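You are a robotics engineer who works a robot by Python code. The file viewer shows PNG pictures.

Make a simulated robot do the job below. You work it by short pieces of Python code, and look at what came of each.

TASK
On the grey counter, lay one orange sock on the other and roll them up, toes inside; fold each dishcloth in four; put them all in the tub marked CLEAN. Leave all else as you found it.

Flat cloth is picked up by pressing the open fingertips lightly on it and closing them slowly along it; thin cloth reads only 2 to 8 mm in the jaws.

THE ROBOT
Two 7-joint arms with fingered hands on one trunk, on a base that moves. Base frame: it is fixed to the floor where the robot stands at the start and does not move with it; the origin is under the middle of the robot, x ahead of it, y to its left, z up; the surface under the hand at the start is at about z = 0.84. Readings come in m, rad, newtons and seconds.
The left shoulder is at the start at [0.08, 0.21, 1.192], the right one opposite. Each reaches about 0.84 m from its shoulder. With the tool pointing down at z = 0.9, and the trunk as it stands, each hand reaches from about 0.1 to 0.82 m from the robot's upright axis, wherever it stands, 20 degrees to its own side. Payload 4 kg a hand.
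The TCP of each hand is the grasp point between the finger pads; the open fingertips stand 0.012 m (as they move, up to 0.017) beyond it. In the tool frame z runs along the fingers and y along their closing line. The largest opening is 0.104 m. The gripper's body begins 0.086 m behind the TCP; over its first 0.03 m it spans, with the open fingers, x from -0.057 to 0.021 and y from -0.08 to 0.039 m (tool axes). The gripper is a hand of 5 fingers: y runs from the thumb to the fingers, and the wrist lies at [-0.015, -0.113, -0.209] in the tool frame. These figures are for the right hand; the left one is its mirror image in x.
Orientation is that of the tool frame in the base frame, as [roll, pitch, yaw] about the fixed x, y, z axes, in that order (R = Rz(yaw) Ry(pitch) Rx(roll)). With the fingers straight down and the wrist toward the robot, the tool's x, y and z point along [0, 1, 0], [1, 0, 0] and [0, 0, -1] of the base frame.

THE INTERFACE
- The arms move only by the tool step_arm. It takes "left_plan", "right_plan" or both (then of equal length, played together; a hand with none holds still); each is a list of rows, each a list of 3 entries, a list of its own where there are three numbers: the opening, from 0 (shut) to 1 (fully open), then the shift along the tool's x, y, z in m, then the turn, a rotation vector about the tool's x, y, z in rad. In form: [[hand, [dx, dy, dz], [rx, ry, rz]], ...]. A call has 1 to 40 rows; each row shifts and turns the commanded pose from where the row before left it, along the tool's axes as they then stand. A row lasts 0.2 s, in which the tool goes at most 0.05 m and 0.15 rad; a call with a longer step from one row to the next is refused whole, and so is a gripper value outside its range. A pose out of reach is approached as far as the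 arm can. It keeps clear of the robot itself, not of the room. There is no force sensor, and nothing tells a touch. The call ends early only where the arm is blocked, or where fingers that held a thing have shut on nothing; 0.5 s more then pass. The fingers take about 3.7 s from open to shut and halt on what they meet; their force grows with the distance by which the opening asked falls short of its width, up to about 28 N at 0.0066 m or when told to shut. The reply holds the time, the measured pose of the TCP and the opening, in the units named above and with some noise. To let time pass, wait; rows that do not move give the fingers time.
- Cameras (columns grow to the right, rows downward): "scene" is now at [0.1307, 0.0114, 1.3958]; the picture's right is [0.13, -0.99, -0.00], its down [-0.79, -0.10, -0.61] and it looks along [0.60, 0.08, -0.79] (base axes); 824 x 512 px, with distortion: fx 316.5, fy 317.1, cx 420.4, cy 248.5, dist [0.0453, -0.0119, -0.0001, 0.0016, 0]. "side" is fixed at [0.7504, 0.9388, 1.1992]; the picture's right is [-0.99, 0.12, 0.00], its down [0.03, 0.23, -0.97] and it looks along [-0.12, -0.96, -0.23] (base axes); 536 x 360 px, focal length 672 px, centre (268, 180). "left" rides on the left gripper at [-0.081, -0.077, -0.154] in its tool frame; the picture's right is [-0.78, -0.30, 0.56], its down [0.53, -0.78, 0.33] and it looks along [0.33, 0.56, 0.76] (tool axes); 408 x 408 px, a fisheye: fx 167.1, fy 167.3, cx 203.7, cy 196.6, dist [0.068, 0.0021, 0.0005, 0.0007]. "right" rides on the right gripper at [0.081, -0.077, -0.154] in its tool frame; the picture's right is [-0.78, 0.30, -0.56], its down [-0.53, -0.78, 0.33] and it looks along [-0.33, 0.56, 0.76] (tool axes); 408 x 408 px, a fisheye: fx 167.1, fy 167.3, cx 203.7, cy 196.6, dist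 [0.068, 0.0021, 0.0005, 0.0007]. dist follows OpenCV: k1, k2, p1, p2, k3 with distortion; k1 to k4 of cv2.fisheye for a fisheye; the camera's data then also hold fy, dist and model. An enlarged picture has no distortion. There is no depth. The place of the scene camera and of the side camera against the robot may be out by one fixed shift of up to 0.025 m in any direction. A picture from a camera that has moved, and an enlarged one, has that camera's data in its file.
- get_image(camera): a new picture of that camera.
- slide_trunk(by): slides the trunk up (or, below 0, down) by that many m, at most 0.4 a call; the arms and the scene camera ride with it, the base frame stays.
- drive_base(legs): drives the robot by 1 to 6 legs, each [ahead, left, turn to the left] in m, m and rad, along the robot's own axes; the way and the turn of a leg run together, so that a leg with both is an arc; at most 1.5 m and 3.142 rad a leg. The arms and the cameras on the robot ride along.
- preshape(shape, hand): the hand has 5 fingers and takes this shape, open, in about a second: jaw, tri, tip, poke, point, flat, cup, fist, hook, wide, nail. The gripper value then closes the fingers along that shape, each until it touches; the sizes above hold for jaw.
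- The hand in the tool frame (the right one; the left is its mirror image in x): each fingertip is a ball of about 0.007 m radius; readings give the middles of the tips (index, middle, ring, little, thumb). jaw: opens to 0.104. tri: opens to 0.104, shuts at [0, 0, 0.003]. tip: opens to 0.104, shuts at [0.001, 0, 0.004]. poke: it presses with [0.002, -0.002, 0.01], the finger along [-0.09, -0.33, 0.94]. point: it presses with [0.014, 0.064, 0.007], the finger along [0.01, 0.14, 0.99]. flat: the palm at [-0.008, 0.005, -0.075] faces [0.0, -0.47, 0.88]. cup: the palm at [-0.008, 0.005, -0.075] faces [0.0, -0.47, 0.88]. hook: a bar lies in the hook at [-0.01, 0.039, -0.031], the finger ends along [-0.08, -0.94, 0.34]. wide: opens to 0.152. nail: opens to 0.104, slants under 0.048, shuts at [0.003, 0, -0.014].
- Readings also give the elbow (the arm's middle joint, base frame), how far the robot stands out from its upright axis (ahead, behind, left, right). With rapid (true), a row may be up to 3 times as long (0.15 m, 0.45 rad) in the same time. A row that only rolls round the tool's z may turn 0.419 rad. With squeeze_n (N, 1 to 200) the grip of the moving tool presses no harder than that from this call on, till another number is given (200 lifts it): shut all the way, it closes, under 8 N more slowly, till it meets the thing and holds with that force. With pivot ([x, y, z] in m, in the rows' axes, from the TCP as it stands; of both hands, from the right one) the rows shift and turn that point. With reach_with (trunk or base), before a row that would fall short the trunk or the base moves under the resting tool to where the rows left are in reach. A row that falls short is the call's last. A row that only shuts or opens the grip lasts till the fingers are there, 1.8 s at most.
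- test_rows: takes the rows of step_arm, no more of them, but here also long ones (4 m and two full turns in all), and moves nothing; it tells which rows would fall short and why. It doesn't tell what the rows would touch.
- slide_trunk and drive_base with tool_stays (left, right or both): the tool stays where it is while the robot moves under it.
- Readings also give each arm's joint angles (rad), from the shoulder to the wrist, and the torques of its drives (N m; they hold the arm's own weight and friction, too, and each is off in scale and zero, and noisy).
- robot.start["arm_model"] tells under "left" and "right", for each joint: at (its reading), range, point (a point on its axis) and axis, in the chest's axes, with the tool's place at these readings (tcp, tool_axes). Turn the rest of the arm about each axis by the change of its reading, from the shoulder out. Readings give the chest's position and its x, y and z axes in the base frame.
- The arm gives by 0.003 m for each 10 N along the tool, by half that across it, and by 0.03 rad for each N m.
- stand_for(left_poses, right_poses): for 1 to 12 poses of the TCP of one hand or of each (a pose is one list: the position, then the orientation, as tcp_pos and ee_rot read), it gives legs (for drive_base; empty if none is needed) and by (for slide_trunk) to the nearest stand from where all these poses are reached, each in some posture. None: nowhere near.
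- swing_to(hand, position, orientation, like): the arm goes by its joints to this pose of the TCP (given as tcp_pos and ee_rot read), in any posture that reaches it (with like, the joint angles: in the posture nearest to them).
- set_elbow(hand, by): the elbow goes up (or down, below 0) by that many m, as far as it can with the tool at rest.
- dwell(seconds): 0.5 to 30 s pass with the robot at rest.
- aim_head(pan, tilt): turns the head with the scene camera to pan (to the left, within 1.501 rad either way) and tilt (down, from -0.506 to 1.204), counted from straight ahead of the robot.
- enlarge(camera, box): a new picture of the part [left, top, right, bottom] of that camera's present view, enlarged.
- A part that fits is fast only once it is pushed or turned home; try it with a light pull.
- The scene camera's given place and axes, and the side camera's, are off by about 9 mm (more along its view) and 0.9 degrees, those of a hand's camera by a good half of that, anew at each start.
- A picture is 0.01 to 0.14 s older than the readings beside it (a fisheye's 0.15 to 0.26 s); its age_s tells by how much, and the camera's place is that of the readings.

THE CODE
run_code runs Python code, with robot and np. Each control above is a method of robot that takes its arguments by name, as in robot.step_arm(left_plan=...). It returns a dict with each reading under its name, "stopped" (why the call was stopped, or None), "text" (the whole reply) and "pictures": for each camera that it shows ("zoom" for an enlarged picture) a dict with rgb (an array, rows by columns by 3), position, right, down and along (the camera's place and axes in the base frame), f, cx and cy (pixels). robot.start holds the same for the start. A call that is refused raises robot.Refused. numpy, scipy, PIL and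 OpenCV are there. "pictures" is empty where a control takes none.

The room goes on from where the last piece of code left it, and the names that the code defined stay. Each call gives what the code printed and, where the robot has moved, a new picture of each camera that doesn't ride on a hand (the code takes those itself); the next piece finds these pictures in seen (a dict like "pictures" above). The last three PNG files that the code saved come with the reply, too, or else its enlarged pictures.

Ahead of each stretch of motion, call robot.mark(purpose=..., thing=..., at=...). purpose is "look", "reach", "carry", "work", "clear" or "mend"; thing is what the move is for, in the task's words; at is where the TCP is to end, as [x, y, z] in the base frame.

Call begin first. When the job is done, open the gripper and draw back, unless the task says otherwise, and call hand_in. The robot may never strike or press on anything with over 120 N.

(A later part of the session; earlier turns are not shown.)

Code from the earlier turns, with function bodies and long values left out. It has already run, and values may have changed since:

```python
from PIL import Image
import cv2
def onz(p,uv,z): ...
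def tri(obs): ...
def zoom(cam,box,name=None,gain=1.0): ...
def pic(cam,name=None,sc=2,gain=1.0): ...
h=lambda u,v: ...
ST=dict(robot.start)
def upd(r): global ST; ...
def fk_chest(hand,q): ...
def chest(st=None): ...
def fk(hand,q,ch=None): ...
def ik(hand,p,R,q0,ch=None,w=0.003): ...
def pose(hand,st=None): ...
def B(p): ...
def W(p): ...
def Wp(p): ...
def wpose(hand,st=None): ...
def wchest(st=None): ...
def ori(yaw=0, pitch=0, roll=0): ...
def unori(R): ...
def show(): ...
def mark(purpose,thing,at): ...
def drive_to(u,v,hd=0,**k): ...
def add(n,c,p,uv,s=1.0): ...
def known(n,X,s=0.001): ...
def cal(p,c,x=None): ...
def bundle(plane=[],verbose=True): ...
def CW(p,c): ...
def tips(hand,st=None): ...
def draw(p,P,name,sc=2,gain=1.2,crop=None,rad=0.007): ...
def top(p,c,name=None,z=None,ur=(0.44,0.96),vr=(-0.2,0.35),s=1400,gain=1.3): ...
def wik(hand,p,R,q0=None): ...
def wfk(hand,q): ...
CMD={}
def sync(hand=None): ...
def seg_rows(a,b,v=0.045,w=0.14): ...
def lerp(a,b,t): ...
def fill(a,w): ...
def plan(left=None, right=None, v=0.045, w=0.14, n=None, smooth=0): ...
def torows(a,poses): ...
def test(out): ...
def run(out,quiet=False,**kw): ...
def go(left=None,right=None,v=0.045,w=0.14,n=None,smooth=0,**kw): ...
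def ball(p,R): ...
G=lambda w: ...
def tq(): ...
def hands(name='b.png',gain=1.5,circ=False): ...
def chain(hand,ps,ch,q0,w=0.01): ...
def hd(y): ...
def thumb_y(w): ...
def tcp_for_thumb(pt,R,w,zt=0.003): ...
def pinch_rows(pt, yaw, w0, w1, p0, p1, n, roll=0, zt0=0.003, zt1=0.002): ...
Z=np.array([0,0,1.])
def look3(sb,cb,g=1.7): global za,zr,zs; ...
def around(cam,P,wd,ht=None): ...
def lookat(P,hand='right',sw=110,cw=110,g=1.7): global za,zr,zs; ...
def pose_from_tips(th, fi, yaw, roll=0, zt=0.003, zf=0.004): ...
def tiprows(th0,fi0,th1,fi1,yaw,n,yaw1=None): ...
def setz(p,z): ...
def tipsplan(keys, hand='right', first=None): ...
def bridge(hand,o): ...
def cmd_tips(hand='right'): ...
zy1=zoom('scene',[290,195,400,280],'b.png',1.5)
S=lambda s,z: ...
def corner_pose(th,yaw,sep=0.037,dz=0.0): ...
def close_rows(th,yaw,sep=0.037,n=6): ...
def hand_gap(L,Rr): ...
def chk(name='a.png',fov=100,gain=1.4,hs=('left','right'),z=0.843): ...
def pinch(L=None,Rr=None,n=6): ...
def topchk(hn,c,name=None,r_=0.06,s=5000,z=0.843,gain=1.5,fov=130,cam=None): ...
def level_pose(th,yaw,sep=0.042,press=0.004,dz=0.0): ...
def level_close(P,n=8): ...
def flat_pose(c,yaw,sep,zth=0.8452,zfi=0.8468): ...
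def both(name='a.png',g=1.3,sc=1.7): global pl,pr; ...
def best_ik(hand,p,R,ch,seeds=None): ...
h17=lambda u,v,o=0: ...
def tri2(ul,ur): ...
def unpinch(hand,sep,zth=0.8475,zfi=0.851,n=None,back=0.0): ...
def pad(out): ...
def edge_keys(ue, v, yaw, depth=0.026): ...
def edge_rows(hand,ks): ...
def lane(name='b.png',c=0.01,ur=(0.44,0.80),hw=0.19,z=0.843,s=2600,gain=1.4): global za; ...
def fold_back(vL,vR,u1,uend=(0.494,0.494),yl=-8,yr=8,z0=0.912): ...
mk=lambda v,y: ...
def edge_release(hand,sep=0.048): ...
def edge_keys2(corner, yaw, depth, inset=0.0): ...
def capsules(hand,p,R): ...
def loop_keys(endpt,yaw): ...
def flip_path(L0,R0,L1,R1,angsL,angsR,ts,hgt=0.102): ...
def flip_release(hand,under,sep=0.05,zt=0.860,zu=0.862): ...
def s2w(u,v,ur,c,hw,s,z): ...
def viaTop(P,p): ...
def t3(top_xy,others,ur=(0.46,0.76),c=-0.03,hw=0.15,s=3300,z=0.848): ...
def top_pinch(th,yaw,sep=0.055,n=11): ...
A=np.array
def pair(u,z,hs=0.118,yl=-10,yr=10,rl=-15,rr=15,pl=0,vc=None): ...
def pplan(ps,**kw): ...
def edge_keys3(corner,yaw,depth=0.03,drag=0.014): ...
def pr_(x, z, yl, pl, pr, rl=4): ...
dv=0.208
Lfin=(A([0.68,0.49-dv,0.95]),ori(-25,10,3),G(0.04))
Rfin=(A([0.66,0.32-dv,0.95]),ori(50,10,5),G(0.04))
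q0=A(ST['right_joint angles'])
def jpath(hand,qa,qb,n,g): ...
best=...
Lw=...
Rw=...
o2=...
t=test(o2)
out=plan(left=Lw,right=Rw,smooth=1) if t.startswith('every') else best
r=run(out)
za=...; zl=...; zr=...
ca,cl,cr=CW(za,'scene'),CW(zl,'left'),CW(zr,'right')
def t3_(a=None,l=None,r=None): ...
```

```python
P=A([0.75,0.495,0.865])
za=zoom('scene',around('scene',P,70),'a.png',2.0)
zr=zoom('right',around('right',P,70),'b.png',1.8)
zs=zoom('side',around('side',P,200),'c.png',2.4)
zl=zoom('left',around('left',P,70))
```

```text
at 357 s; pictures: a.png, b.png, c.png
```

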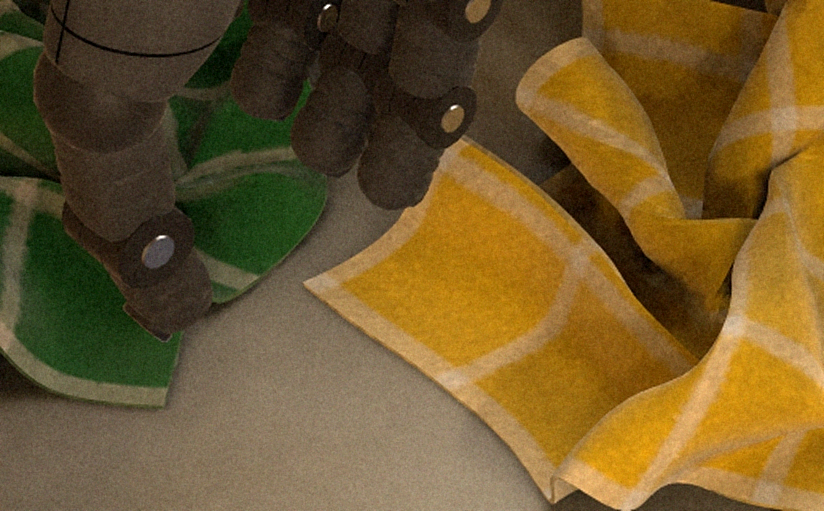

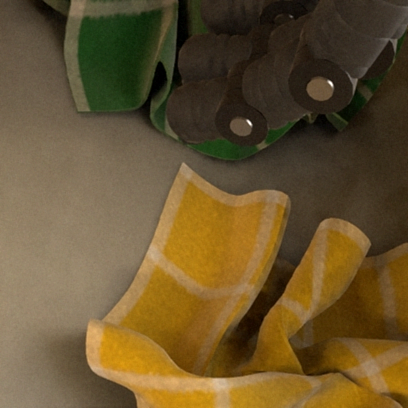

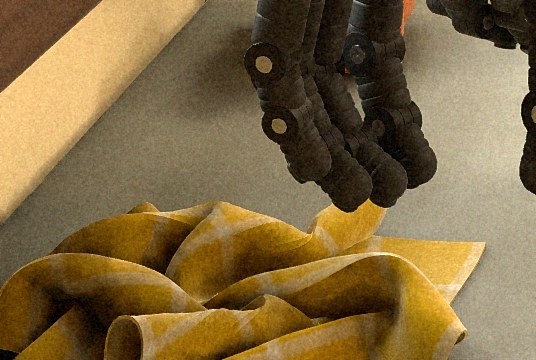

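```python
ca,cl,cr=CW(za,'scene'),CW(zl,'left'),CW(zr,'right')
t3_((304,284),None,(184,162)); t3_((453,380),None,(155,256)); t3_((578,248),None,(250,288)); t3_((455,160),None,(274,198)); t3_((400,232),None,(235,200)); t3_((545,325),None,(207,294))
print(tri([(CW(zs,'side'),(487,243)),(CW(zy1,'scene'),(0,0))]) if 0 else onz(CW(zs,'side'),(487,243),0.843))
Image.fromarray(np.clip(cv2.resize(zl['rgb'],None,fx=1.6,fy=1.6,interpolation=cv2.INTER_CUBIC)*1.7,0,255).astype(np.uint8)).save('a.png')
print(ca['position'],cr['position'],cl['position'])
```

```text
[0.7511 0.5241 0.8557] [0.0028, 0.0028]
[0.731  0.4858 0.8513] [0.0026, 0.0026]
[0.7512 0.459  0.8762] [0.0026, 0.0026]
[0.7593 0.4853 0.892 ] [0.0029, 0.0029]
[0.7672 0.5061 0.859 ] [0.003, 0.003]
[0.7483 0.4692 0.8529] [0.0024, 0.0024]
[[0.6983 0.3246 0.843 ]]
[0.2033 0.2353 1.4656] [0.5814 0.3334 1.114 ] [0.5963 0.4364 1.1082]
at 357 s; pictures: a.png
```

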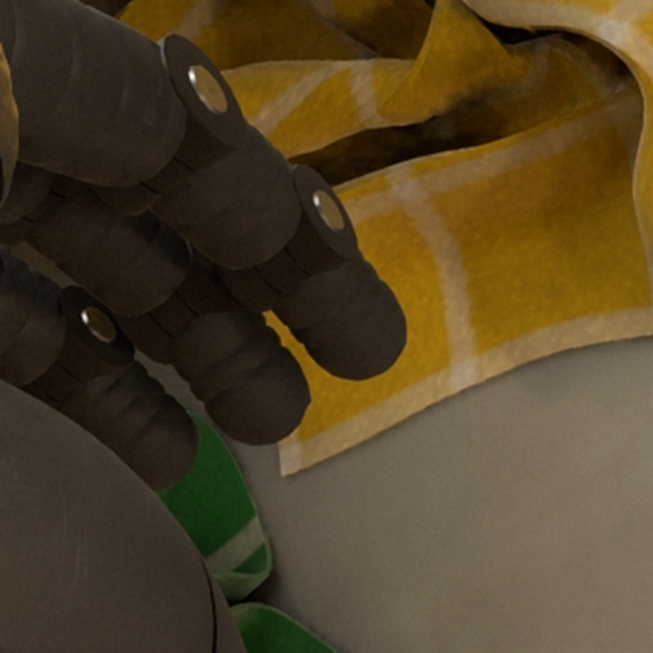

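```python
def fpose(hand,F,R,w,xf=0.0):
    # pose whose finger contact (xf: 1 index, 0 between, -1 middle) has its ball centre at F
    x=(-0.0025+0.0085*xf)*(1 if hand=='right' else -1)
    return (A(F,float)-R@A([x,w/2+0.0072,0.0038]),R,G(w))
for hn in('left','right'):
    p,R=wpose(hn); print(hn,((tips(hn)-p)@R).round(4).tolist())
RL=ori(-28,10,15); RR=ori(48,10,0)
FL=A([0.754,0.499,0.8482]); FR=A([0.7205,0.3425,0.8482])
Lw=[fpose('left',FL+A([-0.012,0,0.05]),RL,0.04,1),fpose('left',FL+A([-0.002,0,0.012]),RL,0.04,1),fpose('left',FL,RL,0.04,1)]
Rw=[fpose('right',FR+A([-0.006,-0.003,0.05]),RR,0.04),fpose('right',FR+Z*0.012,RR,0.04),fpose('right',FR,RR,0.04)]
out=plan(left=Lw,right=Rw,n=[3,3,3]); t=test(out); print(t[:100],min(float(hand_gap(l,r)) for l,r in zip(out['left'],out['right'])))
print([ (a.round(3),b.round(3),r_) for a,b,r_ in capsules('left',*Lw[-1][:2])])
```

```text
left [[-0.0057, 0.0269, 0.0042], [0.0114, 0.0275, 0.0039], [0.0279, 0.0279, 0.0], [0.0427, 0.0307, -0.0114], [-0.0001, -0.0278, 0.003]]
right [[0.0061, 0.0262, 0.0032], [-0.0112, 0.0278, 0.004], [-0.0289, 0.0273, 0.0004], [-0.0428, 0.0292, -0.0122], [0.0001, -0.0277, 0.0026]]
every row is in reach
left fingertips at the last pose, as now bent (base frame): [[0.817, 0.384, 0. 0.044
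[(array([0.737, 0.505, 0.853]), array([0.762, 0.481, 0.883]), 0.011), (array([0.762, 0.481, 0.883]), array([0.751, 0.468, 0.945]), 0.013), (array([0.747, 0.521, 0.857]), array([0.771, 0.497, 0.888]), 0.011), (array([0.771, 0.497, 0.888]), array([0.761, 0.484, 0.95 ]), 0.013), (array([0.755, 0.535, 0.862]), array([0.779, 0.511, 0.892]), 0.011), (array([0.779, 0.511, 0.892]), array([0.769, 0.498, 0.955]), 0.013), (array([0.764, 0.545, 0.879]), array([0.788, 0.525, 0.897]), 0.011), (array([0.788, 0.525, 0.897]), array([0.777, 0.513, 0.959]), 0.013), (array([0.748, 0.475, 0.95 ]), array([0.691, 0.502, 0.997]), 0.022), (array([0.766, 0.507, 0.96 ]), array([0.702, 0.521, 1.003]), 0.022), (array([0.726, 0.519, 0.859]), array([0.704, 0.521, 0.897]), 0.011), (array([0.704, 0.521, 0.897]), array([0.697, 0.505, 0.961]), 0.018), (array([0.688, 0.513, 1.011]), array([0.671, 0.514, 1.04 ]), 0.04), (array([0.655, 0.515, 1.07 ]), array([0.608, 0.525, 1.127]), 0.055), (array([0.62 , 0.431, 1.007]), array([0.642, 0.487, 1.051]), 0.025)]
at 357 s; pictures: scene, side
```

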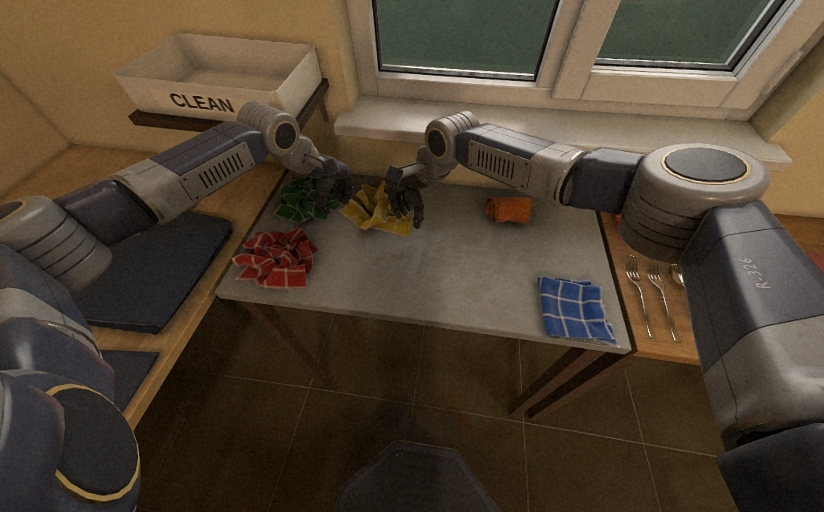

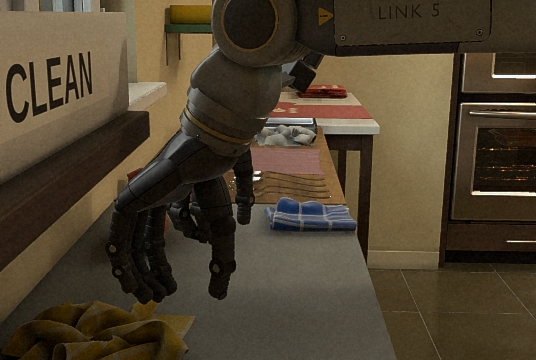

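```python
RL=ori(-28,8,22)
Lw=[fpose('left',FL+A([-0.014,0,0.05]),RL,0.04,1),fpose('left',FL+A([-0.002,0,0.012]),RL,0.04,1),fpose('left',FL,RL,0.04,1)]
out=plan(left=Lw,right=Rw,n=[3,3,3]); t=test(out); print(t[:60],min(float(hand_gap(l,r)) for l,r in zip(out['left'],out['right'])))
if t.startswith('every'):
    mark('reach','yellow dishcloth',Rw[-1][0]); r=run(out)
    print(tips('left').round(4)[[0,1,4]],tips('right').round(4)[[0,1,4]])
    zl=zoom('left',around('left',FL,110),'a.png',1.7); zr=zoom('right',around('right',FR,110),'b.png',1.7)
```

```text
every row is in reach
left fingertips at the last pose, as n 0.04
left at [0.7328 0.5132 0.8583] [-28.1   8.   21.8] err mm [-0.  -1.7  0.6] rot 0.003 w 0.0397 q [ 0.65  1.18 -1.68  0.96  0.92 -0.73 -0.06]
right at [0.7021 0.3236 0.8573] [48.1  9.8  0.1] err mm [ 0.9 -1.1  0.6] rot 0.005 w 0.0384 q [-0.3   1.25 -1.65  0.28  1.72 -0.78 -0.33]
[[0.7526 0.4985 0.8486]
 [0.7626 0.5109 0.8551]
 [0.7087 0.5272 0.8594]] [[0.7141 0.346  0.8494]
 [0.7283 0.3361 0.8486]
 [0.6835 0.3031 0.8594]]
at 360 s; pictures: scene, side, a.png, b.png
```

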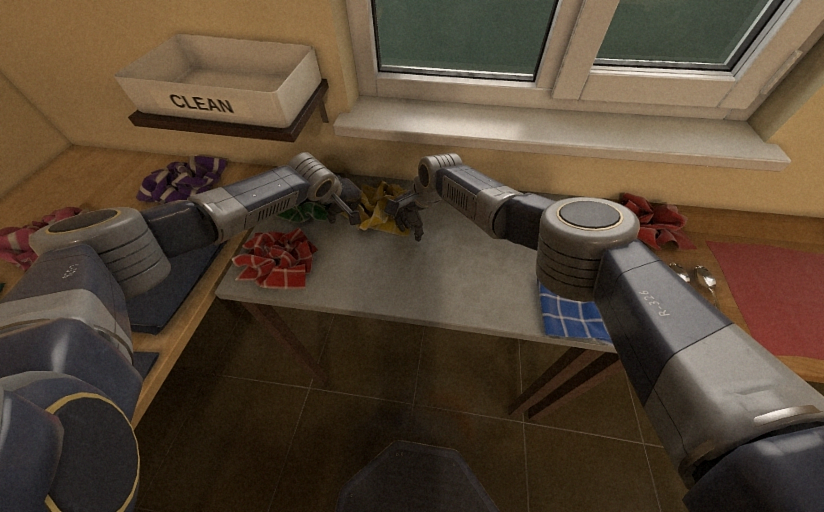

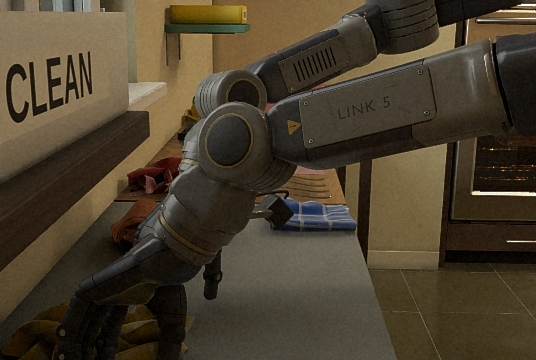

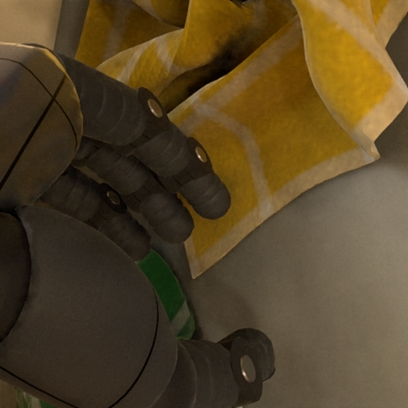

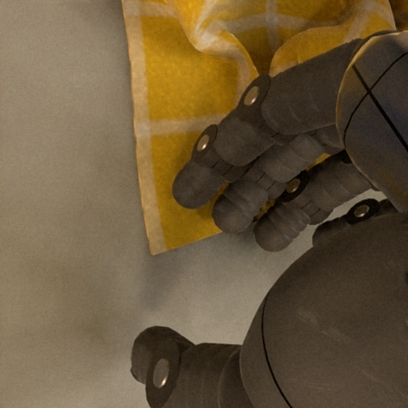

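```python
ZD=0.8474
FL1=A([0.695,0.470,ZD]); FR1=A([0.672,0.303,ZD])
out=plan(left=[fpose('left',setz(FL,ZD),RL,0.04,1),fpose('left',FL1,ori(-28,8,18),0.04,1)],right=[fpose('right',setz(FR,ZD),RR,0.04),fpose('right',FR1,ori(45,10,0),0.04)],n=[1,4])
mark('work','yellow dishcloth',out['right'][-1][0]); r=run(out)
zl=zoom('left',around('left',FL1,110),'a.png',1.7); zr=zoom('right',around('right',FR1,110),'b.png',1.7)
```

```text
left at [0.6746 0.4845 0.8576] [-27.9   7.7  18. ] err mm [ 0.6 -1.8  1. ] rot 0.005 w 0.0405 q [ 0.8   1.14 -1.73  1.25  0.81 -0.81  0.12]
right at [0.6515 0.2849 0.8568] [44.8  9.3  0.2] err mm [-0.3 -1.4  0.9] rot 0.013 w 0.0395 q [ 0.01  1.32 -1.91  0.87  1.51 -0.68  0.17]
at 361 s; pictures: scene, side, a.png, b.png
```

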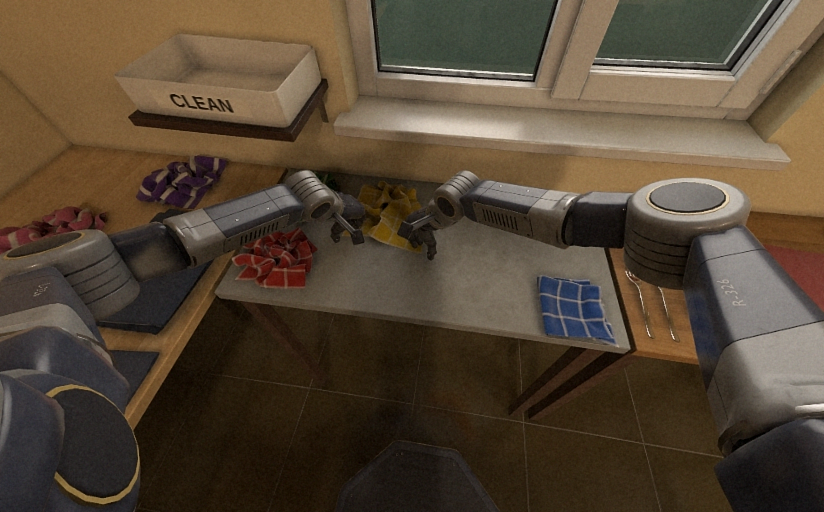

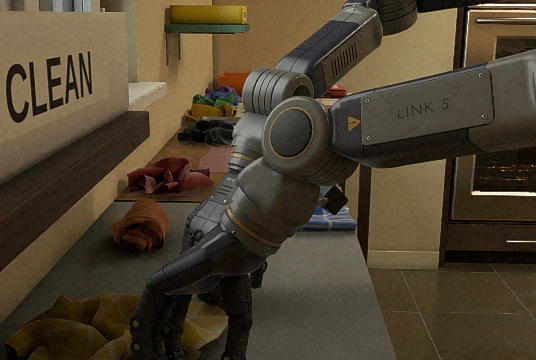

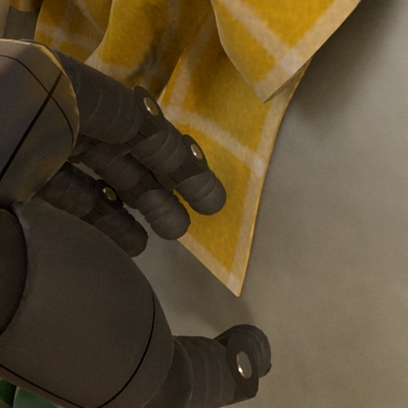

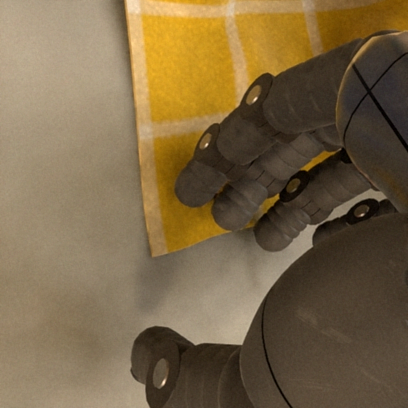

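```python
FL2=A([0.528,0.39,ZD]); FR2=A([0.528,0.20,ZD])
out=plan(left=[fpose('left',FL2,ori(-28,8,3),0.04,1)],right=[fpose('right',FR2,ori(32,9,0),0.04)],n=[9])
t=test(out); print(t[:60],min(float(hand_gap(l,r)) for l,r in zip(out['left'],out['right'])))
mark('work','yellow dishcloth',out['right'][-1][0]); r=run(out)
a=topchk('left',FL2-A([0.012,0,0]),r_=0.055); b=topchk('right',FR2-A([0.012,0,0]),r_=0.055); Image.fromarray(np.hstack([a,b])).save('a.png')
both('b.png'); print(tips('left').round(4)[[0,1,4]],tips('right').round(4)[[0,1,4]])
```

```text
every row is in reach
left fingertips at the last pose, as n 0.047
left at [0.5071 0.4049 0.8573] [-27.8   7.7   2.9] err mm [-0.3 -2.6  2. ] rot 0.007 w 0.0382 q [ 1.17  0.98 -1.92  1.82  0.67 -0.96  0.39]
right at [0.5038 0.1871 0.8565] [32.1  8.7  0.2] err mm [-0.6 -1.1  1.1] rot 0.006 w 0.0394 q [ 0.46  1.37 -2.14  1.71  0.73 -0.78  1.16]
[[0.5271 0.3869 0.8489]
 [0.5362 0.4027 0.8503]
 [0.4824 0.418  0.8581]] [[0.5222 0.2063 0.8489]
 [0.5325 0.1919 0.8483]
 [0.4802 0.1724 0.8581]]
at 363 s; pictures: scene, side, a.png, b.png
```

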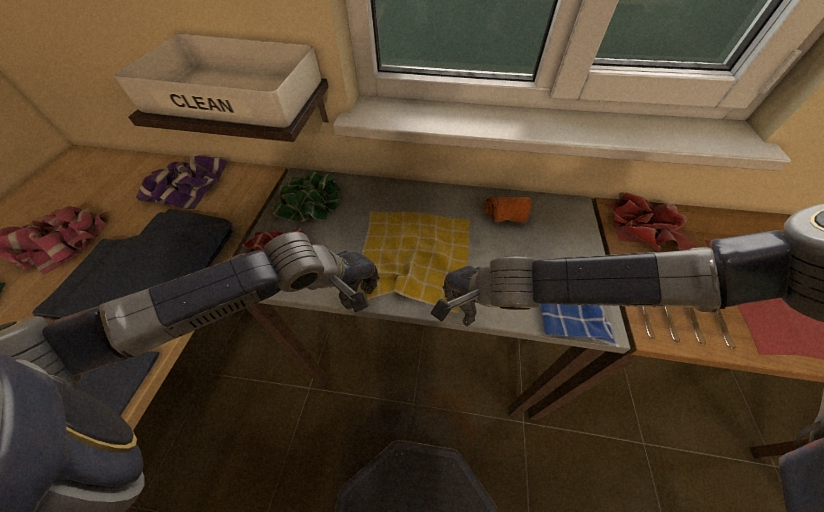

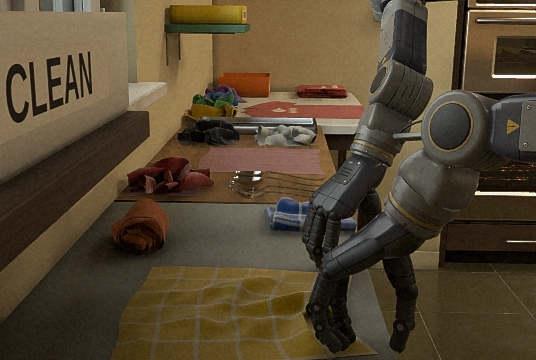

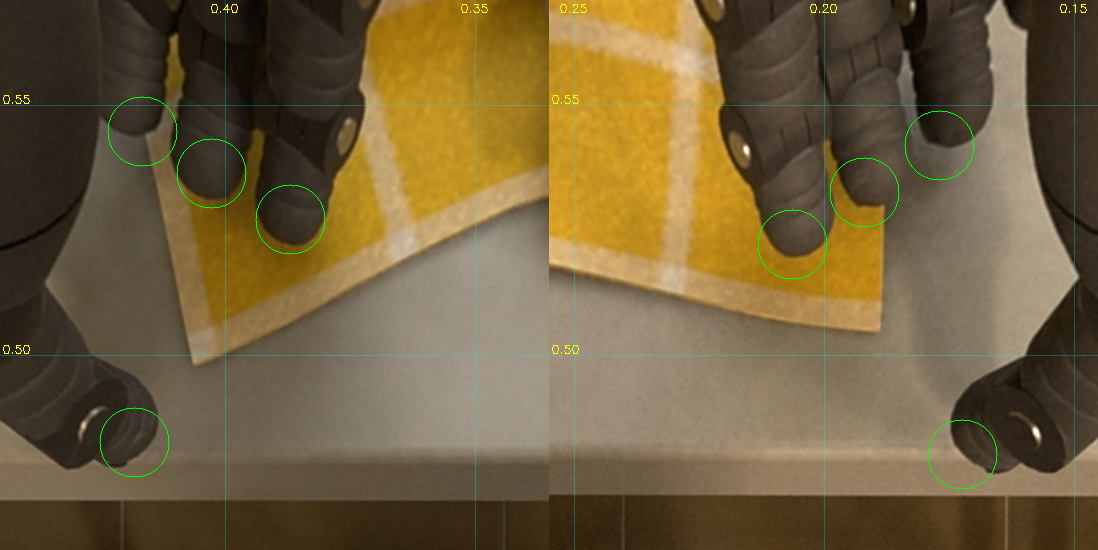

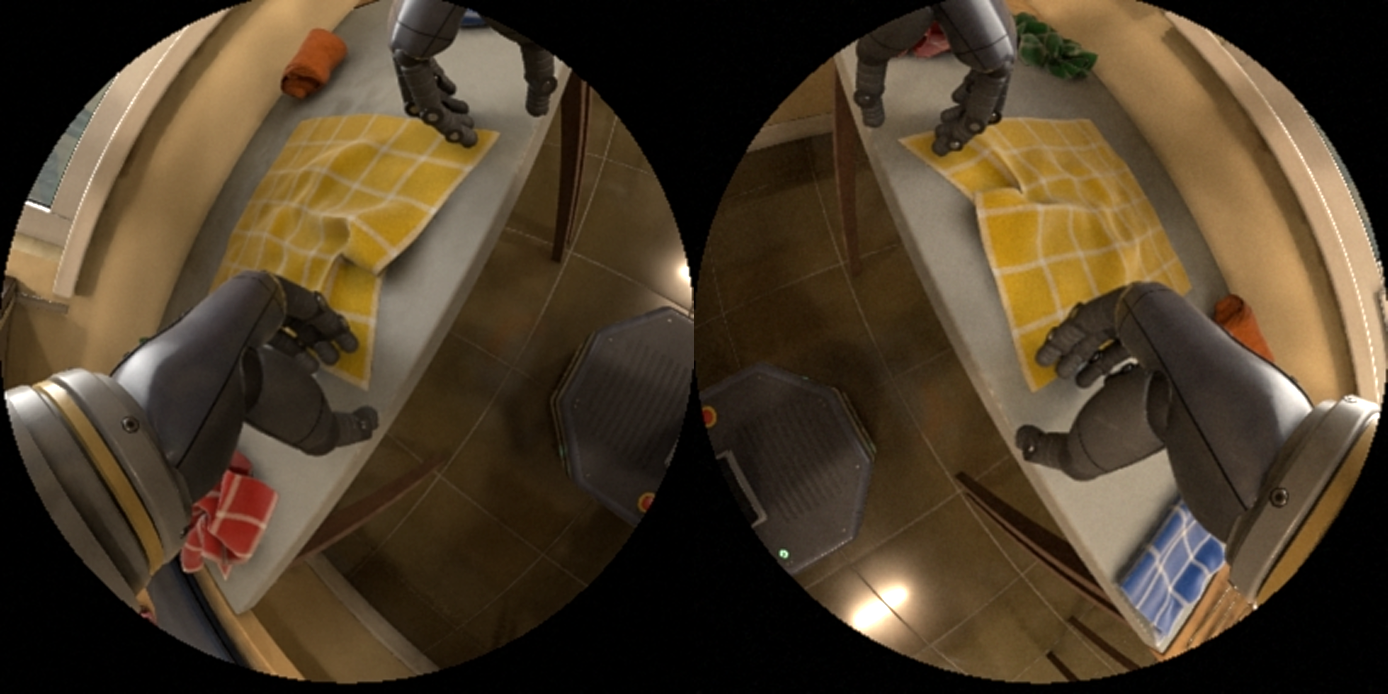

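```python
def slide_pinch(hand,yaw,dv,ZD=0.8474):
    th,fi=cmd_tips(hand); y0=unori(CMD[hand][1])[0]; u0=fi[0]; ue=0.4725+0.0155*np.cos(np.radians(yaw))
    def K(uf,zf,ut,zt,y,n):
        F=A([uf,fi[1]+dv*(u0-uf)/(u0-ue),zf]); d=hd(y); return (setz(F-d*(uf-ut)/d[0],zt),F,y,n)
    s=fi[0]-th[0]; ym=(y0+yaw)/2
    ks=[(th,fi,y0,0),K(0.463+s,ZD,0.463,th[2]-0.002,ym,2),K(min(0.507,0.459+s),ZD,0.463,0.834,yaw,3),K(0.496,ZD,0.467,0.835,yaw,3),K(0.490,ZD+0.0003,0.470,0.8392,yaw,2),K(ue,0.8485,0.4725,0.8435,yaw,2)]
    o=bridge(hand,tipsplan(ks)); return o
def pad2(a,b):
    n=max(len(a),len(b)); return {'left':a+[a[-1]]*(n-len(a)),'right':b+[b[-1]]*(n-len(b))}
print(cmd_tips('left'),cmd_tips('right'))
out=pad2(slide_pinch('left',-22,0.012),slide_pinch('right',28,-0.012))
for k in out: out[k].append((out[k][-1][0],out[k][-1][1],0))
t=test(out); print(len(out['left']),t[:60],min(float(hand_gap(l,r)) for l,r in zip(out['left'],out['right'])))
if t.startswith('every'):
    mark('reach','yellow dishcloth',out['right'][-1][0]); r=run(out,squeeze_n=200)
    zl=zoom('left',around('left',wpose('left')[0],90),'a.png',1.6); zr=zoom('right',around('right',wpose('right')[0],90),'b.png',1.6)
    lane('c.png',c=0.30,ur=(0.44,0.82),hw=0.2)
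```

```text
(array([0.4827, 0.4208, 0.8562]), array([0.5307, 0.3954, 0.8475])) (array([0.4805, 0.1733, 0.8568]), array([0.5265, 0.202 , 0.8472]))
14 every row is in reach
left fingertips at the last pose, as n 0.079
left at [0.4782 0.4078 0.8517] [-22.  -20.8   0.3] err mm [-0.8 -2.8  2.2] rot 0.005 w 0.0 q [ 1.75  0.92 -2.44  1.91 -0.31 -0.32  1.03]
right at [0.4775 0.1835 0.8515] [ 27.9 -20.9   0.3] err mm [-1.2 -2.5  2. ] rot 0.006 w 0.0 q [ 0.94  0.93 -2.39  1.87 -0.52 -0.83  1.61]
at 368 s; pictures: scene, side, a.png, b.png, c.png
```

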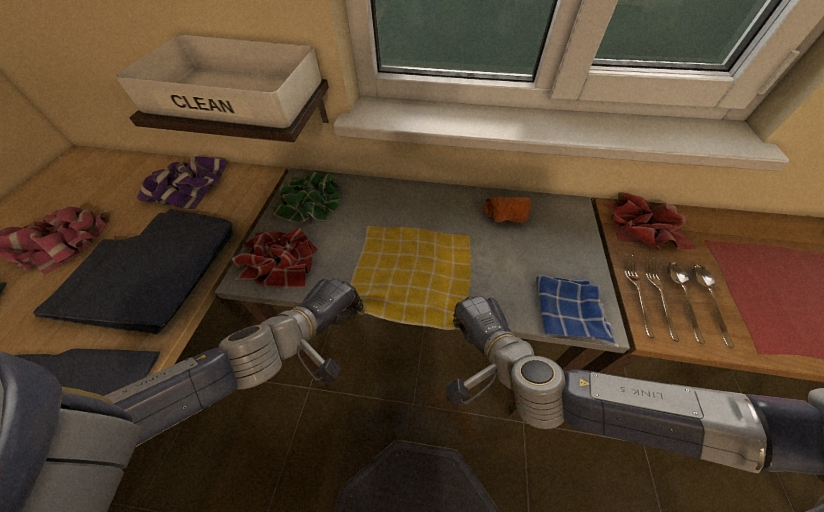

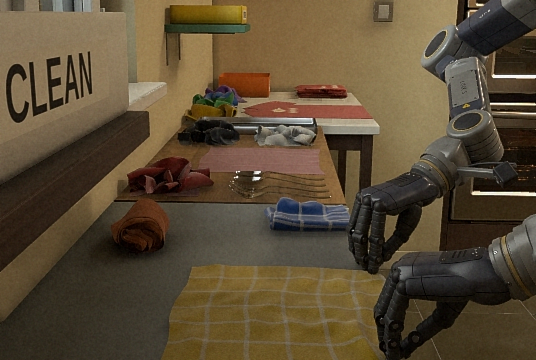

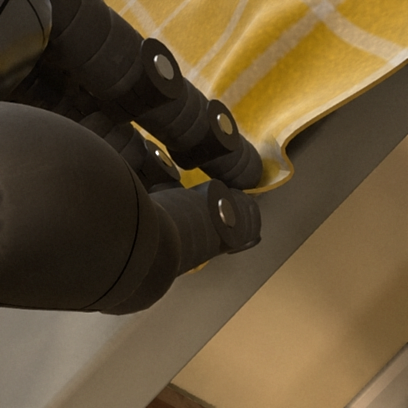

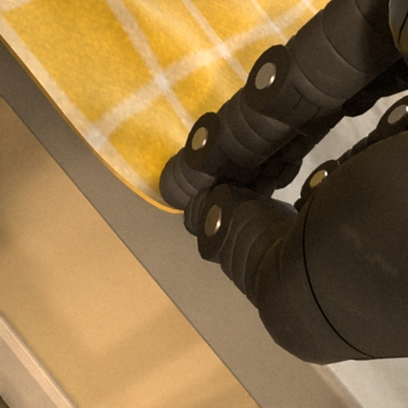

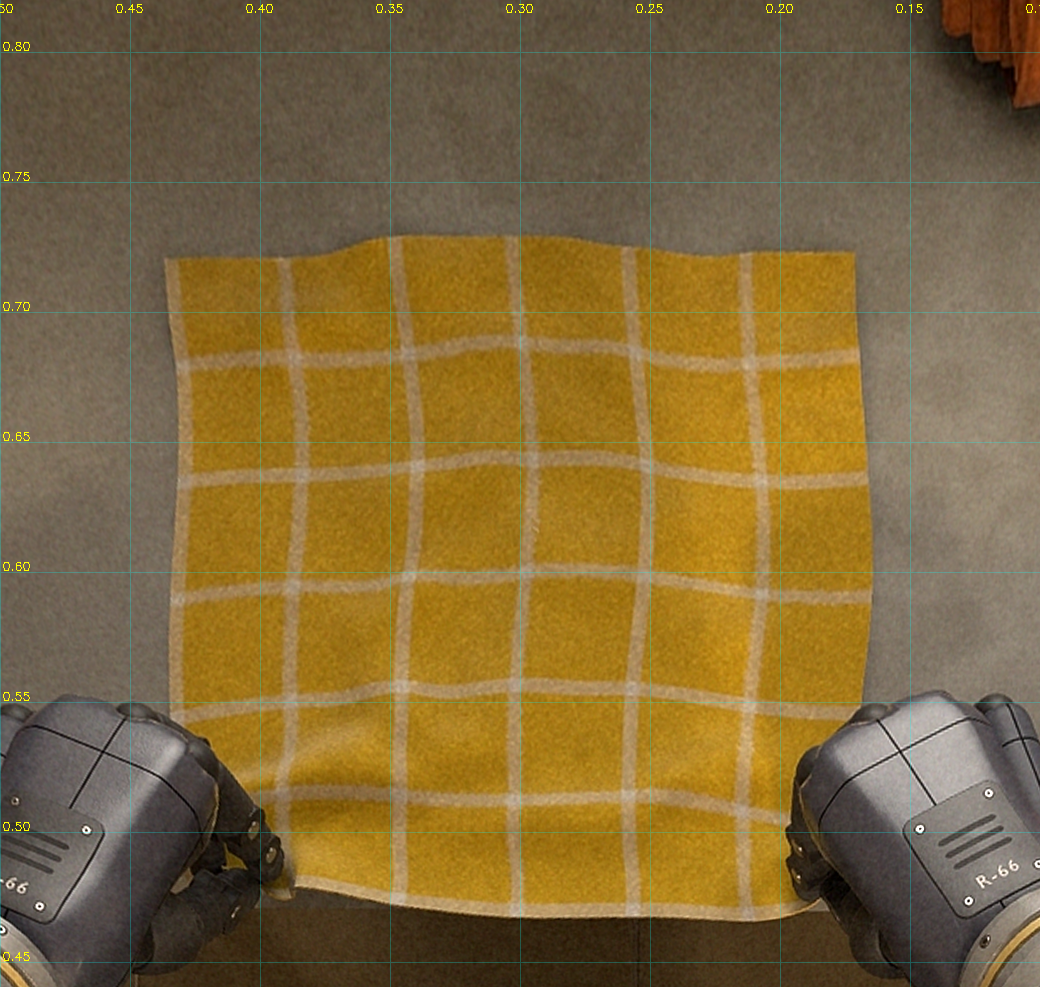

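```python
VC=0.168
out=pplan([pair(0.485,0.885,0.113,-20,25,0,0,-14,0.295),pair(0.49,0.97,0.114,-15,18,-5,5,-4,0.27)],n=[2,3])
mark('work','yellow dishcloth',[0.44,VC-0.115,0.99]); r=run(out,quiet=True)
both('b.png')
out=pplan([pair(0.47,1.08,0.115,-10,10,-12,12,0,0.20),pair(0.44,1.11,0.115,-10,10,-15,15,0,VC+0.005),pair(0.425,1.06,0.115,-10,10,-15,15,0,VC),pair(0.44,0.99,0.115,-10,10,-15,15,0,VC)],n=[4,2,2,3],smooth=1)
print(test(out)[:200],ST['left_gripper_width'],ST['right_gripper_width'])
```

```text
every row is in reach
left fingertips at the last pose, as now bent (base frame): [[0.477, 0.204, 0.989], [0.475, 0.226, 0.987], [0.487, 0.239, 0.984], [0.494, 0.255, 0.992], [0.477, 0.215, 0.993]]
ri 0.0 0.0
at 370 s; pictures: scene, side, b.png
```

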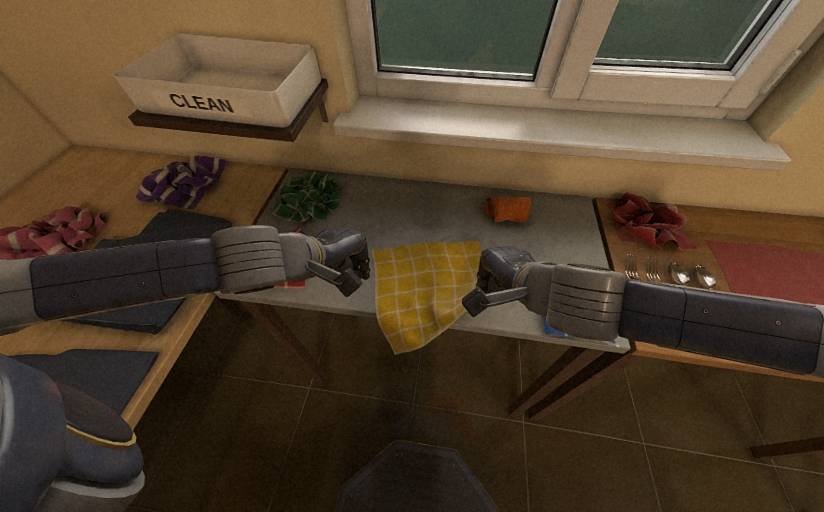

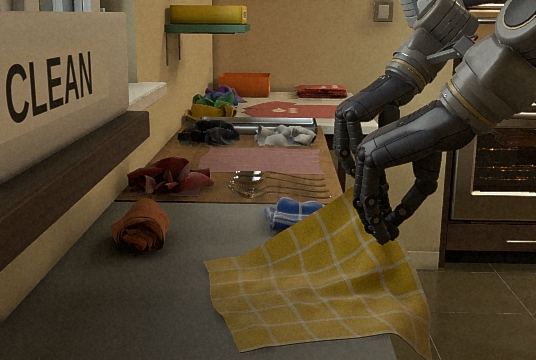

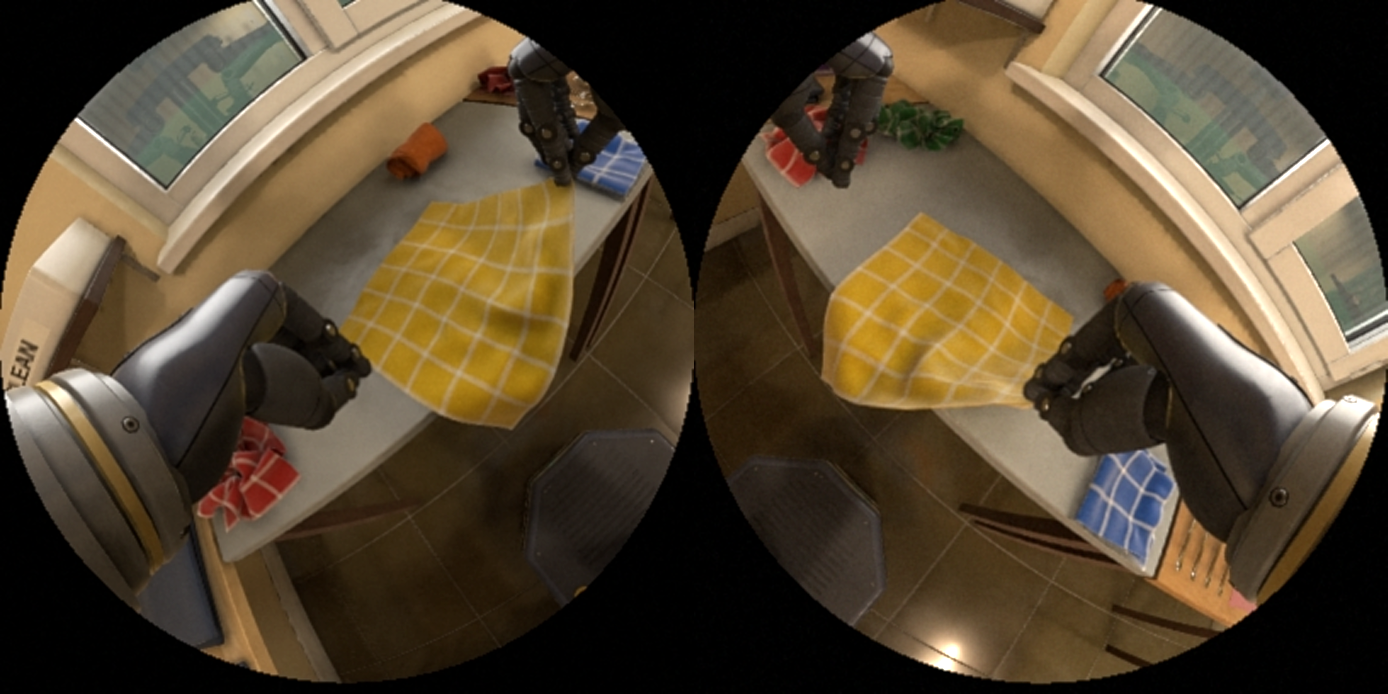

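```python
P=A([0.46,0.33,0.82])
za=zoom('scene',around('scene',P,130),'a.png',1.6)
zl=zoom('left',around('left',P,130),'b.png',1.4)
zr=zoom('right',around('right',P,130),'c.png',1.4)
```

```text
at 370 s; pictures: a.png, b.png, c.png
```

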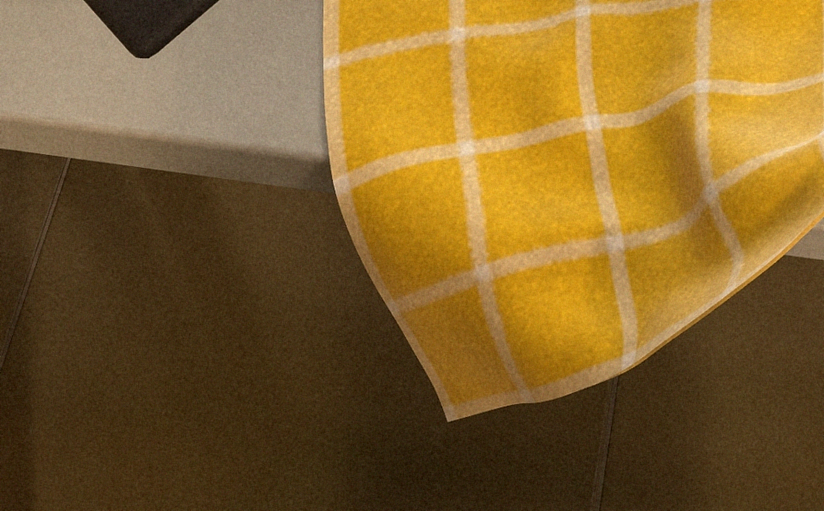

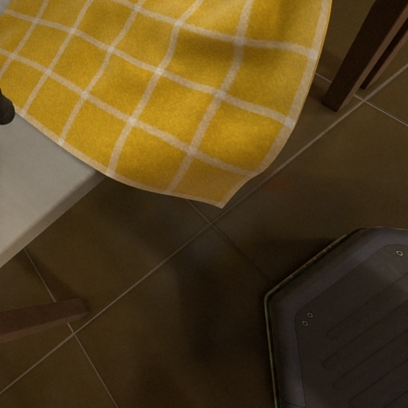

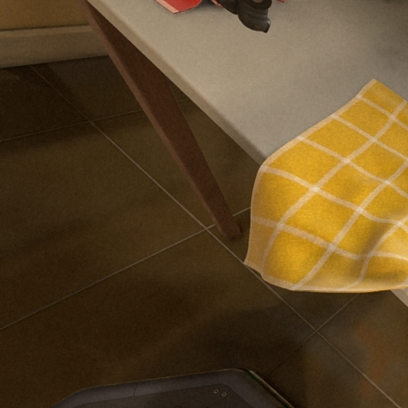

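```python
ca,cl,cr=CW(za,'scene'),CW(zl,'left'),CW(zr,'right')
Yc=t3_((448,421),(222,208),(244,263)); Ys1=t3_((392,308),(168,194),(252,218)); Ys2=t3_((530,402),(256,176),(261,277)); Ys3=t3_((483,271),(193,151),(279,226)); Ys4=t3_((336,188),(109,177),(262,166))
n_=np.cross(Ys1-Yc,Ys2-Yc); print(n_/np.linalg.norm(n_), np.linalg.norm(Ys1-Yc),np.linalg.norm(Ys2-Yc))
lane('a.png',c=0.25,ur=(0.40,0.76),hw=0.2)
```

```text
[0.4194 0.3123 0.7848] [0.0007, 0.0015, 0.0009]
[0.4447 0.3343 0.812 ] [0.0014, 0.0022, 0.0011]
[0.4181 0.2836 0.8167] [0.0014, 0.0015, 0.0005]
[0.4484 0.3028 0.8445] [0.0016, 0.0018, 0.0006]
[0.4721 0.3569 0.8427] [0.0007, 0.0026, 0.002]
[ 0.8037 -0.4587 -0.379 ] 0.04318724395309355 0.0428934711843796
at 370 s; pictures: a.png
```

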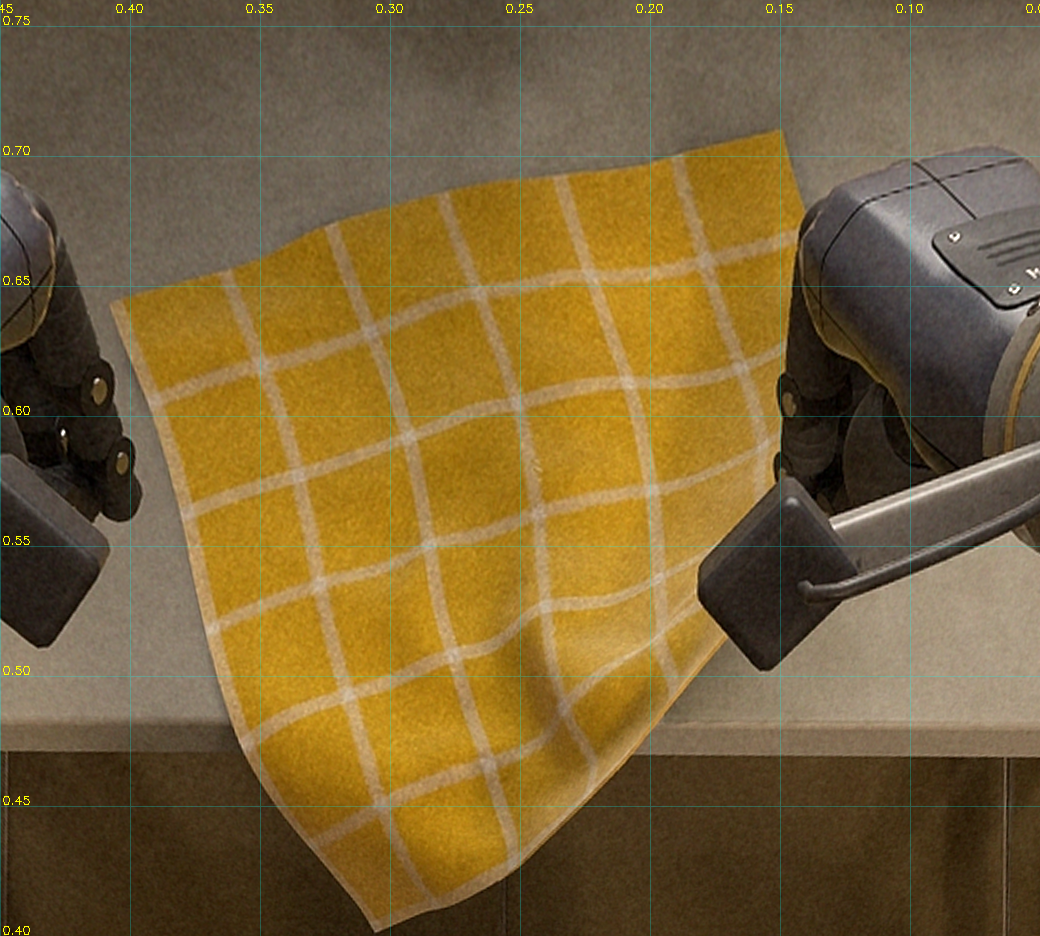

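```python
RL=ori(-15,10,0); F0=A([0.618,0.377,ZD]); F1=A([0.708,0.388,ZD])
Lw=[fpose('left',F0+Z*0.025,RL,0.035),fpose('left',F0,RL,0.035),fpose('left',F1,RL,0.035),fpose('left',F1+A([-0.004,0,0.025]),RL,0.035),fpose('left',A([0.525,0.385,0.885]),ori(-25,-6,0),0.04)]
Rr=CMD['right'][1]
Rw=[(A([0.488,0.158,0.955]),Rr,0),(A([0.486,0.16,0.945]),Rr,0),(A([0.478,0.165,0.885]),ori(18,-6,3),0),(A([0.478,0.165,0.885]),ori(18,-6,3),0),(A([0.478,0.165,0.885]),ori(18,-6,3),0)]
out=plan(left=Lw,right=Rw,n=[4,3,6,2,5]); t=test(out); print(len(out['left']),t[:60],min(float(hand_gap(l,r)) for l,r in zip(out['left'],out['right'])))
if t.startswith('every'):
    mark('mend','yellow dishcloth',Lw[-1][0]); r=run(out)
    topchk('left',A([0.49,0.39,0]),'a.png',r_=0.07); lane('b.png',c=0.28,ur=(0.42,0.78),hw=0.2)
```

```text
20 every row is in reach
left fingertips at the last pose, as n 0.091
left at [0.4984 0.3928 0.8869] [-24.9  -5.9  -0.1] err mm [-0.7 -1.5  1. ] rot 0.003 w 0.0398 q [ 1.26  1.18 -2.16  1.99  0.36 -0.65  0.87]
right at [0.477  0.163  0.8844] [18.1 -6.   3.2] err mm [-1.  -2.  -0.6] rot 0.005 w 0.0 q [ 0.82  1.1  -2.17  2.01  0.1  -1.03  1.46]
at 376 s; pictures: scene, side, a.png, b.png
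```

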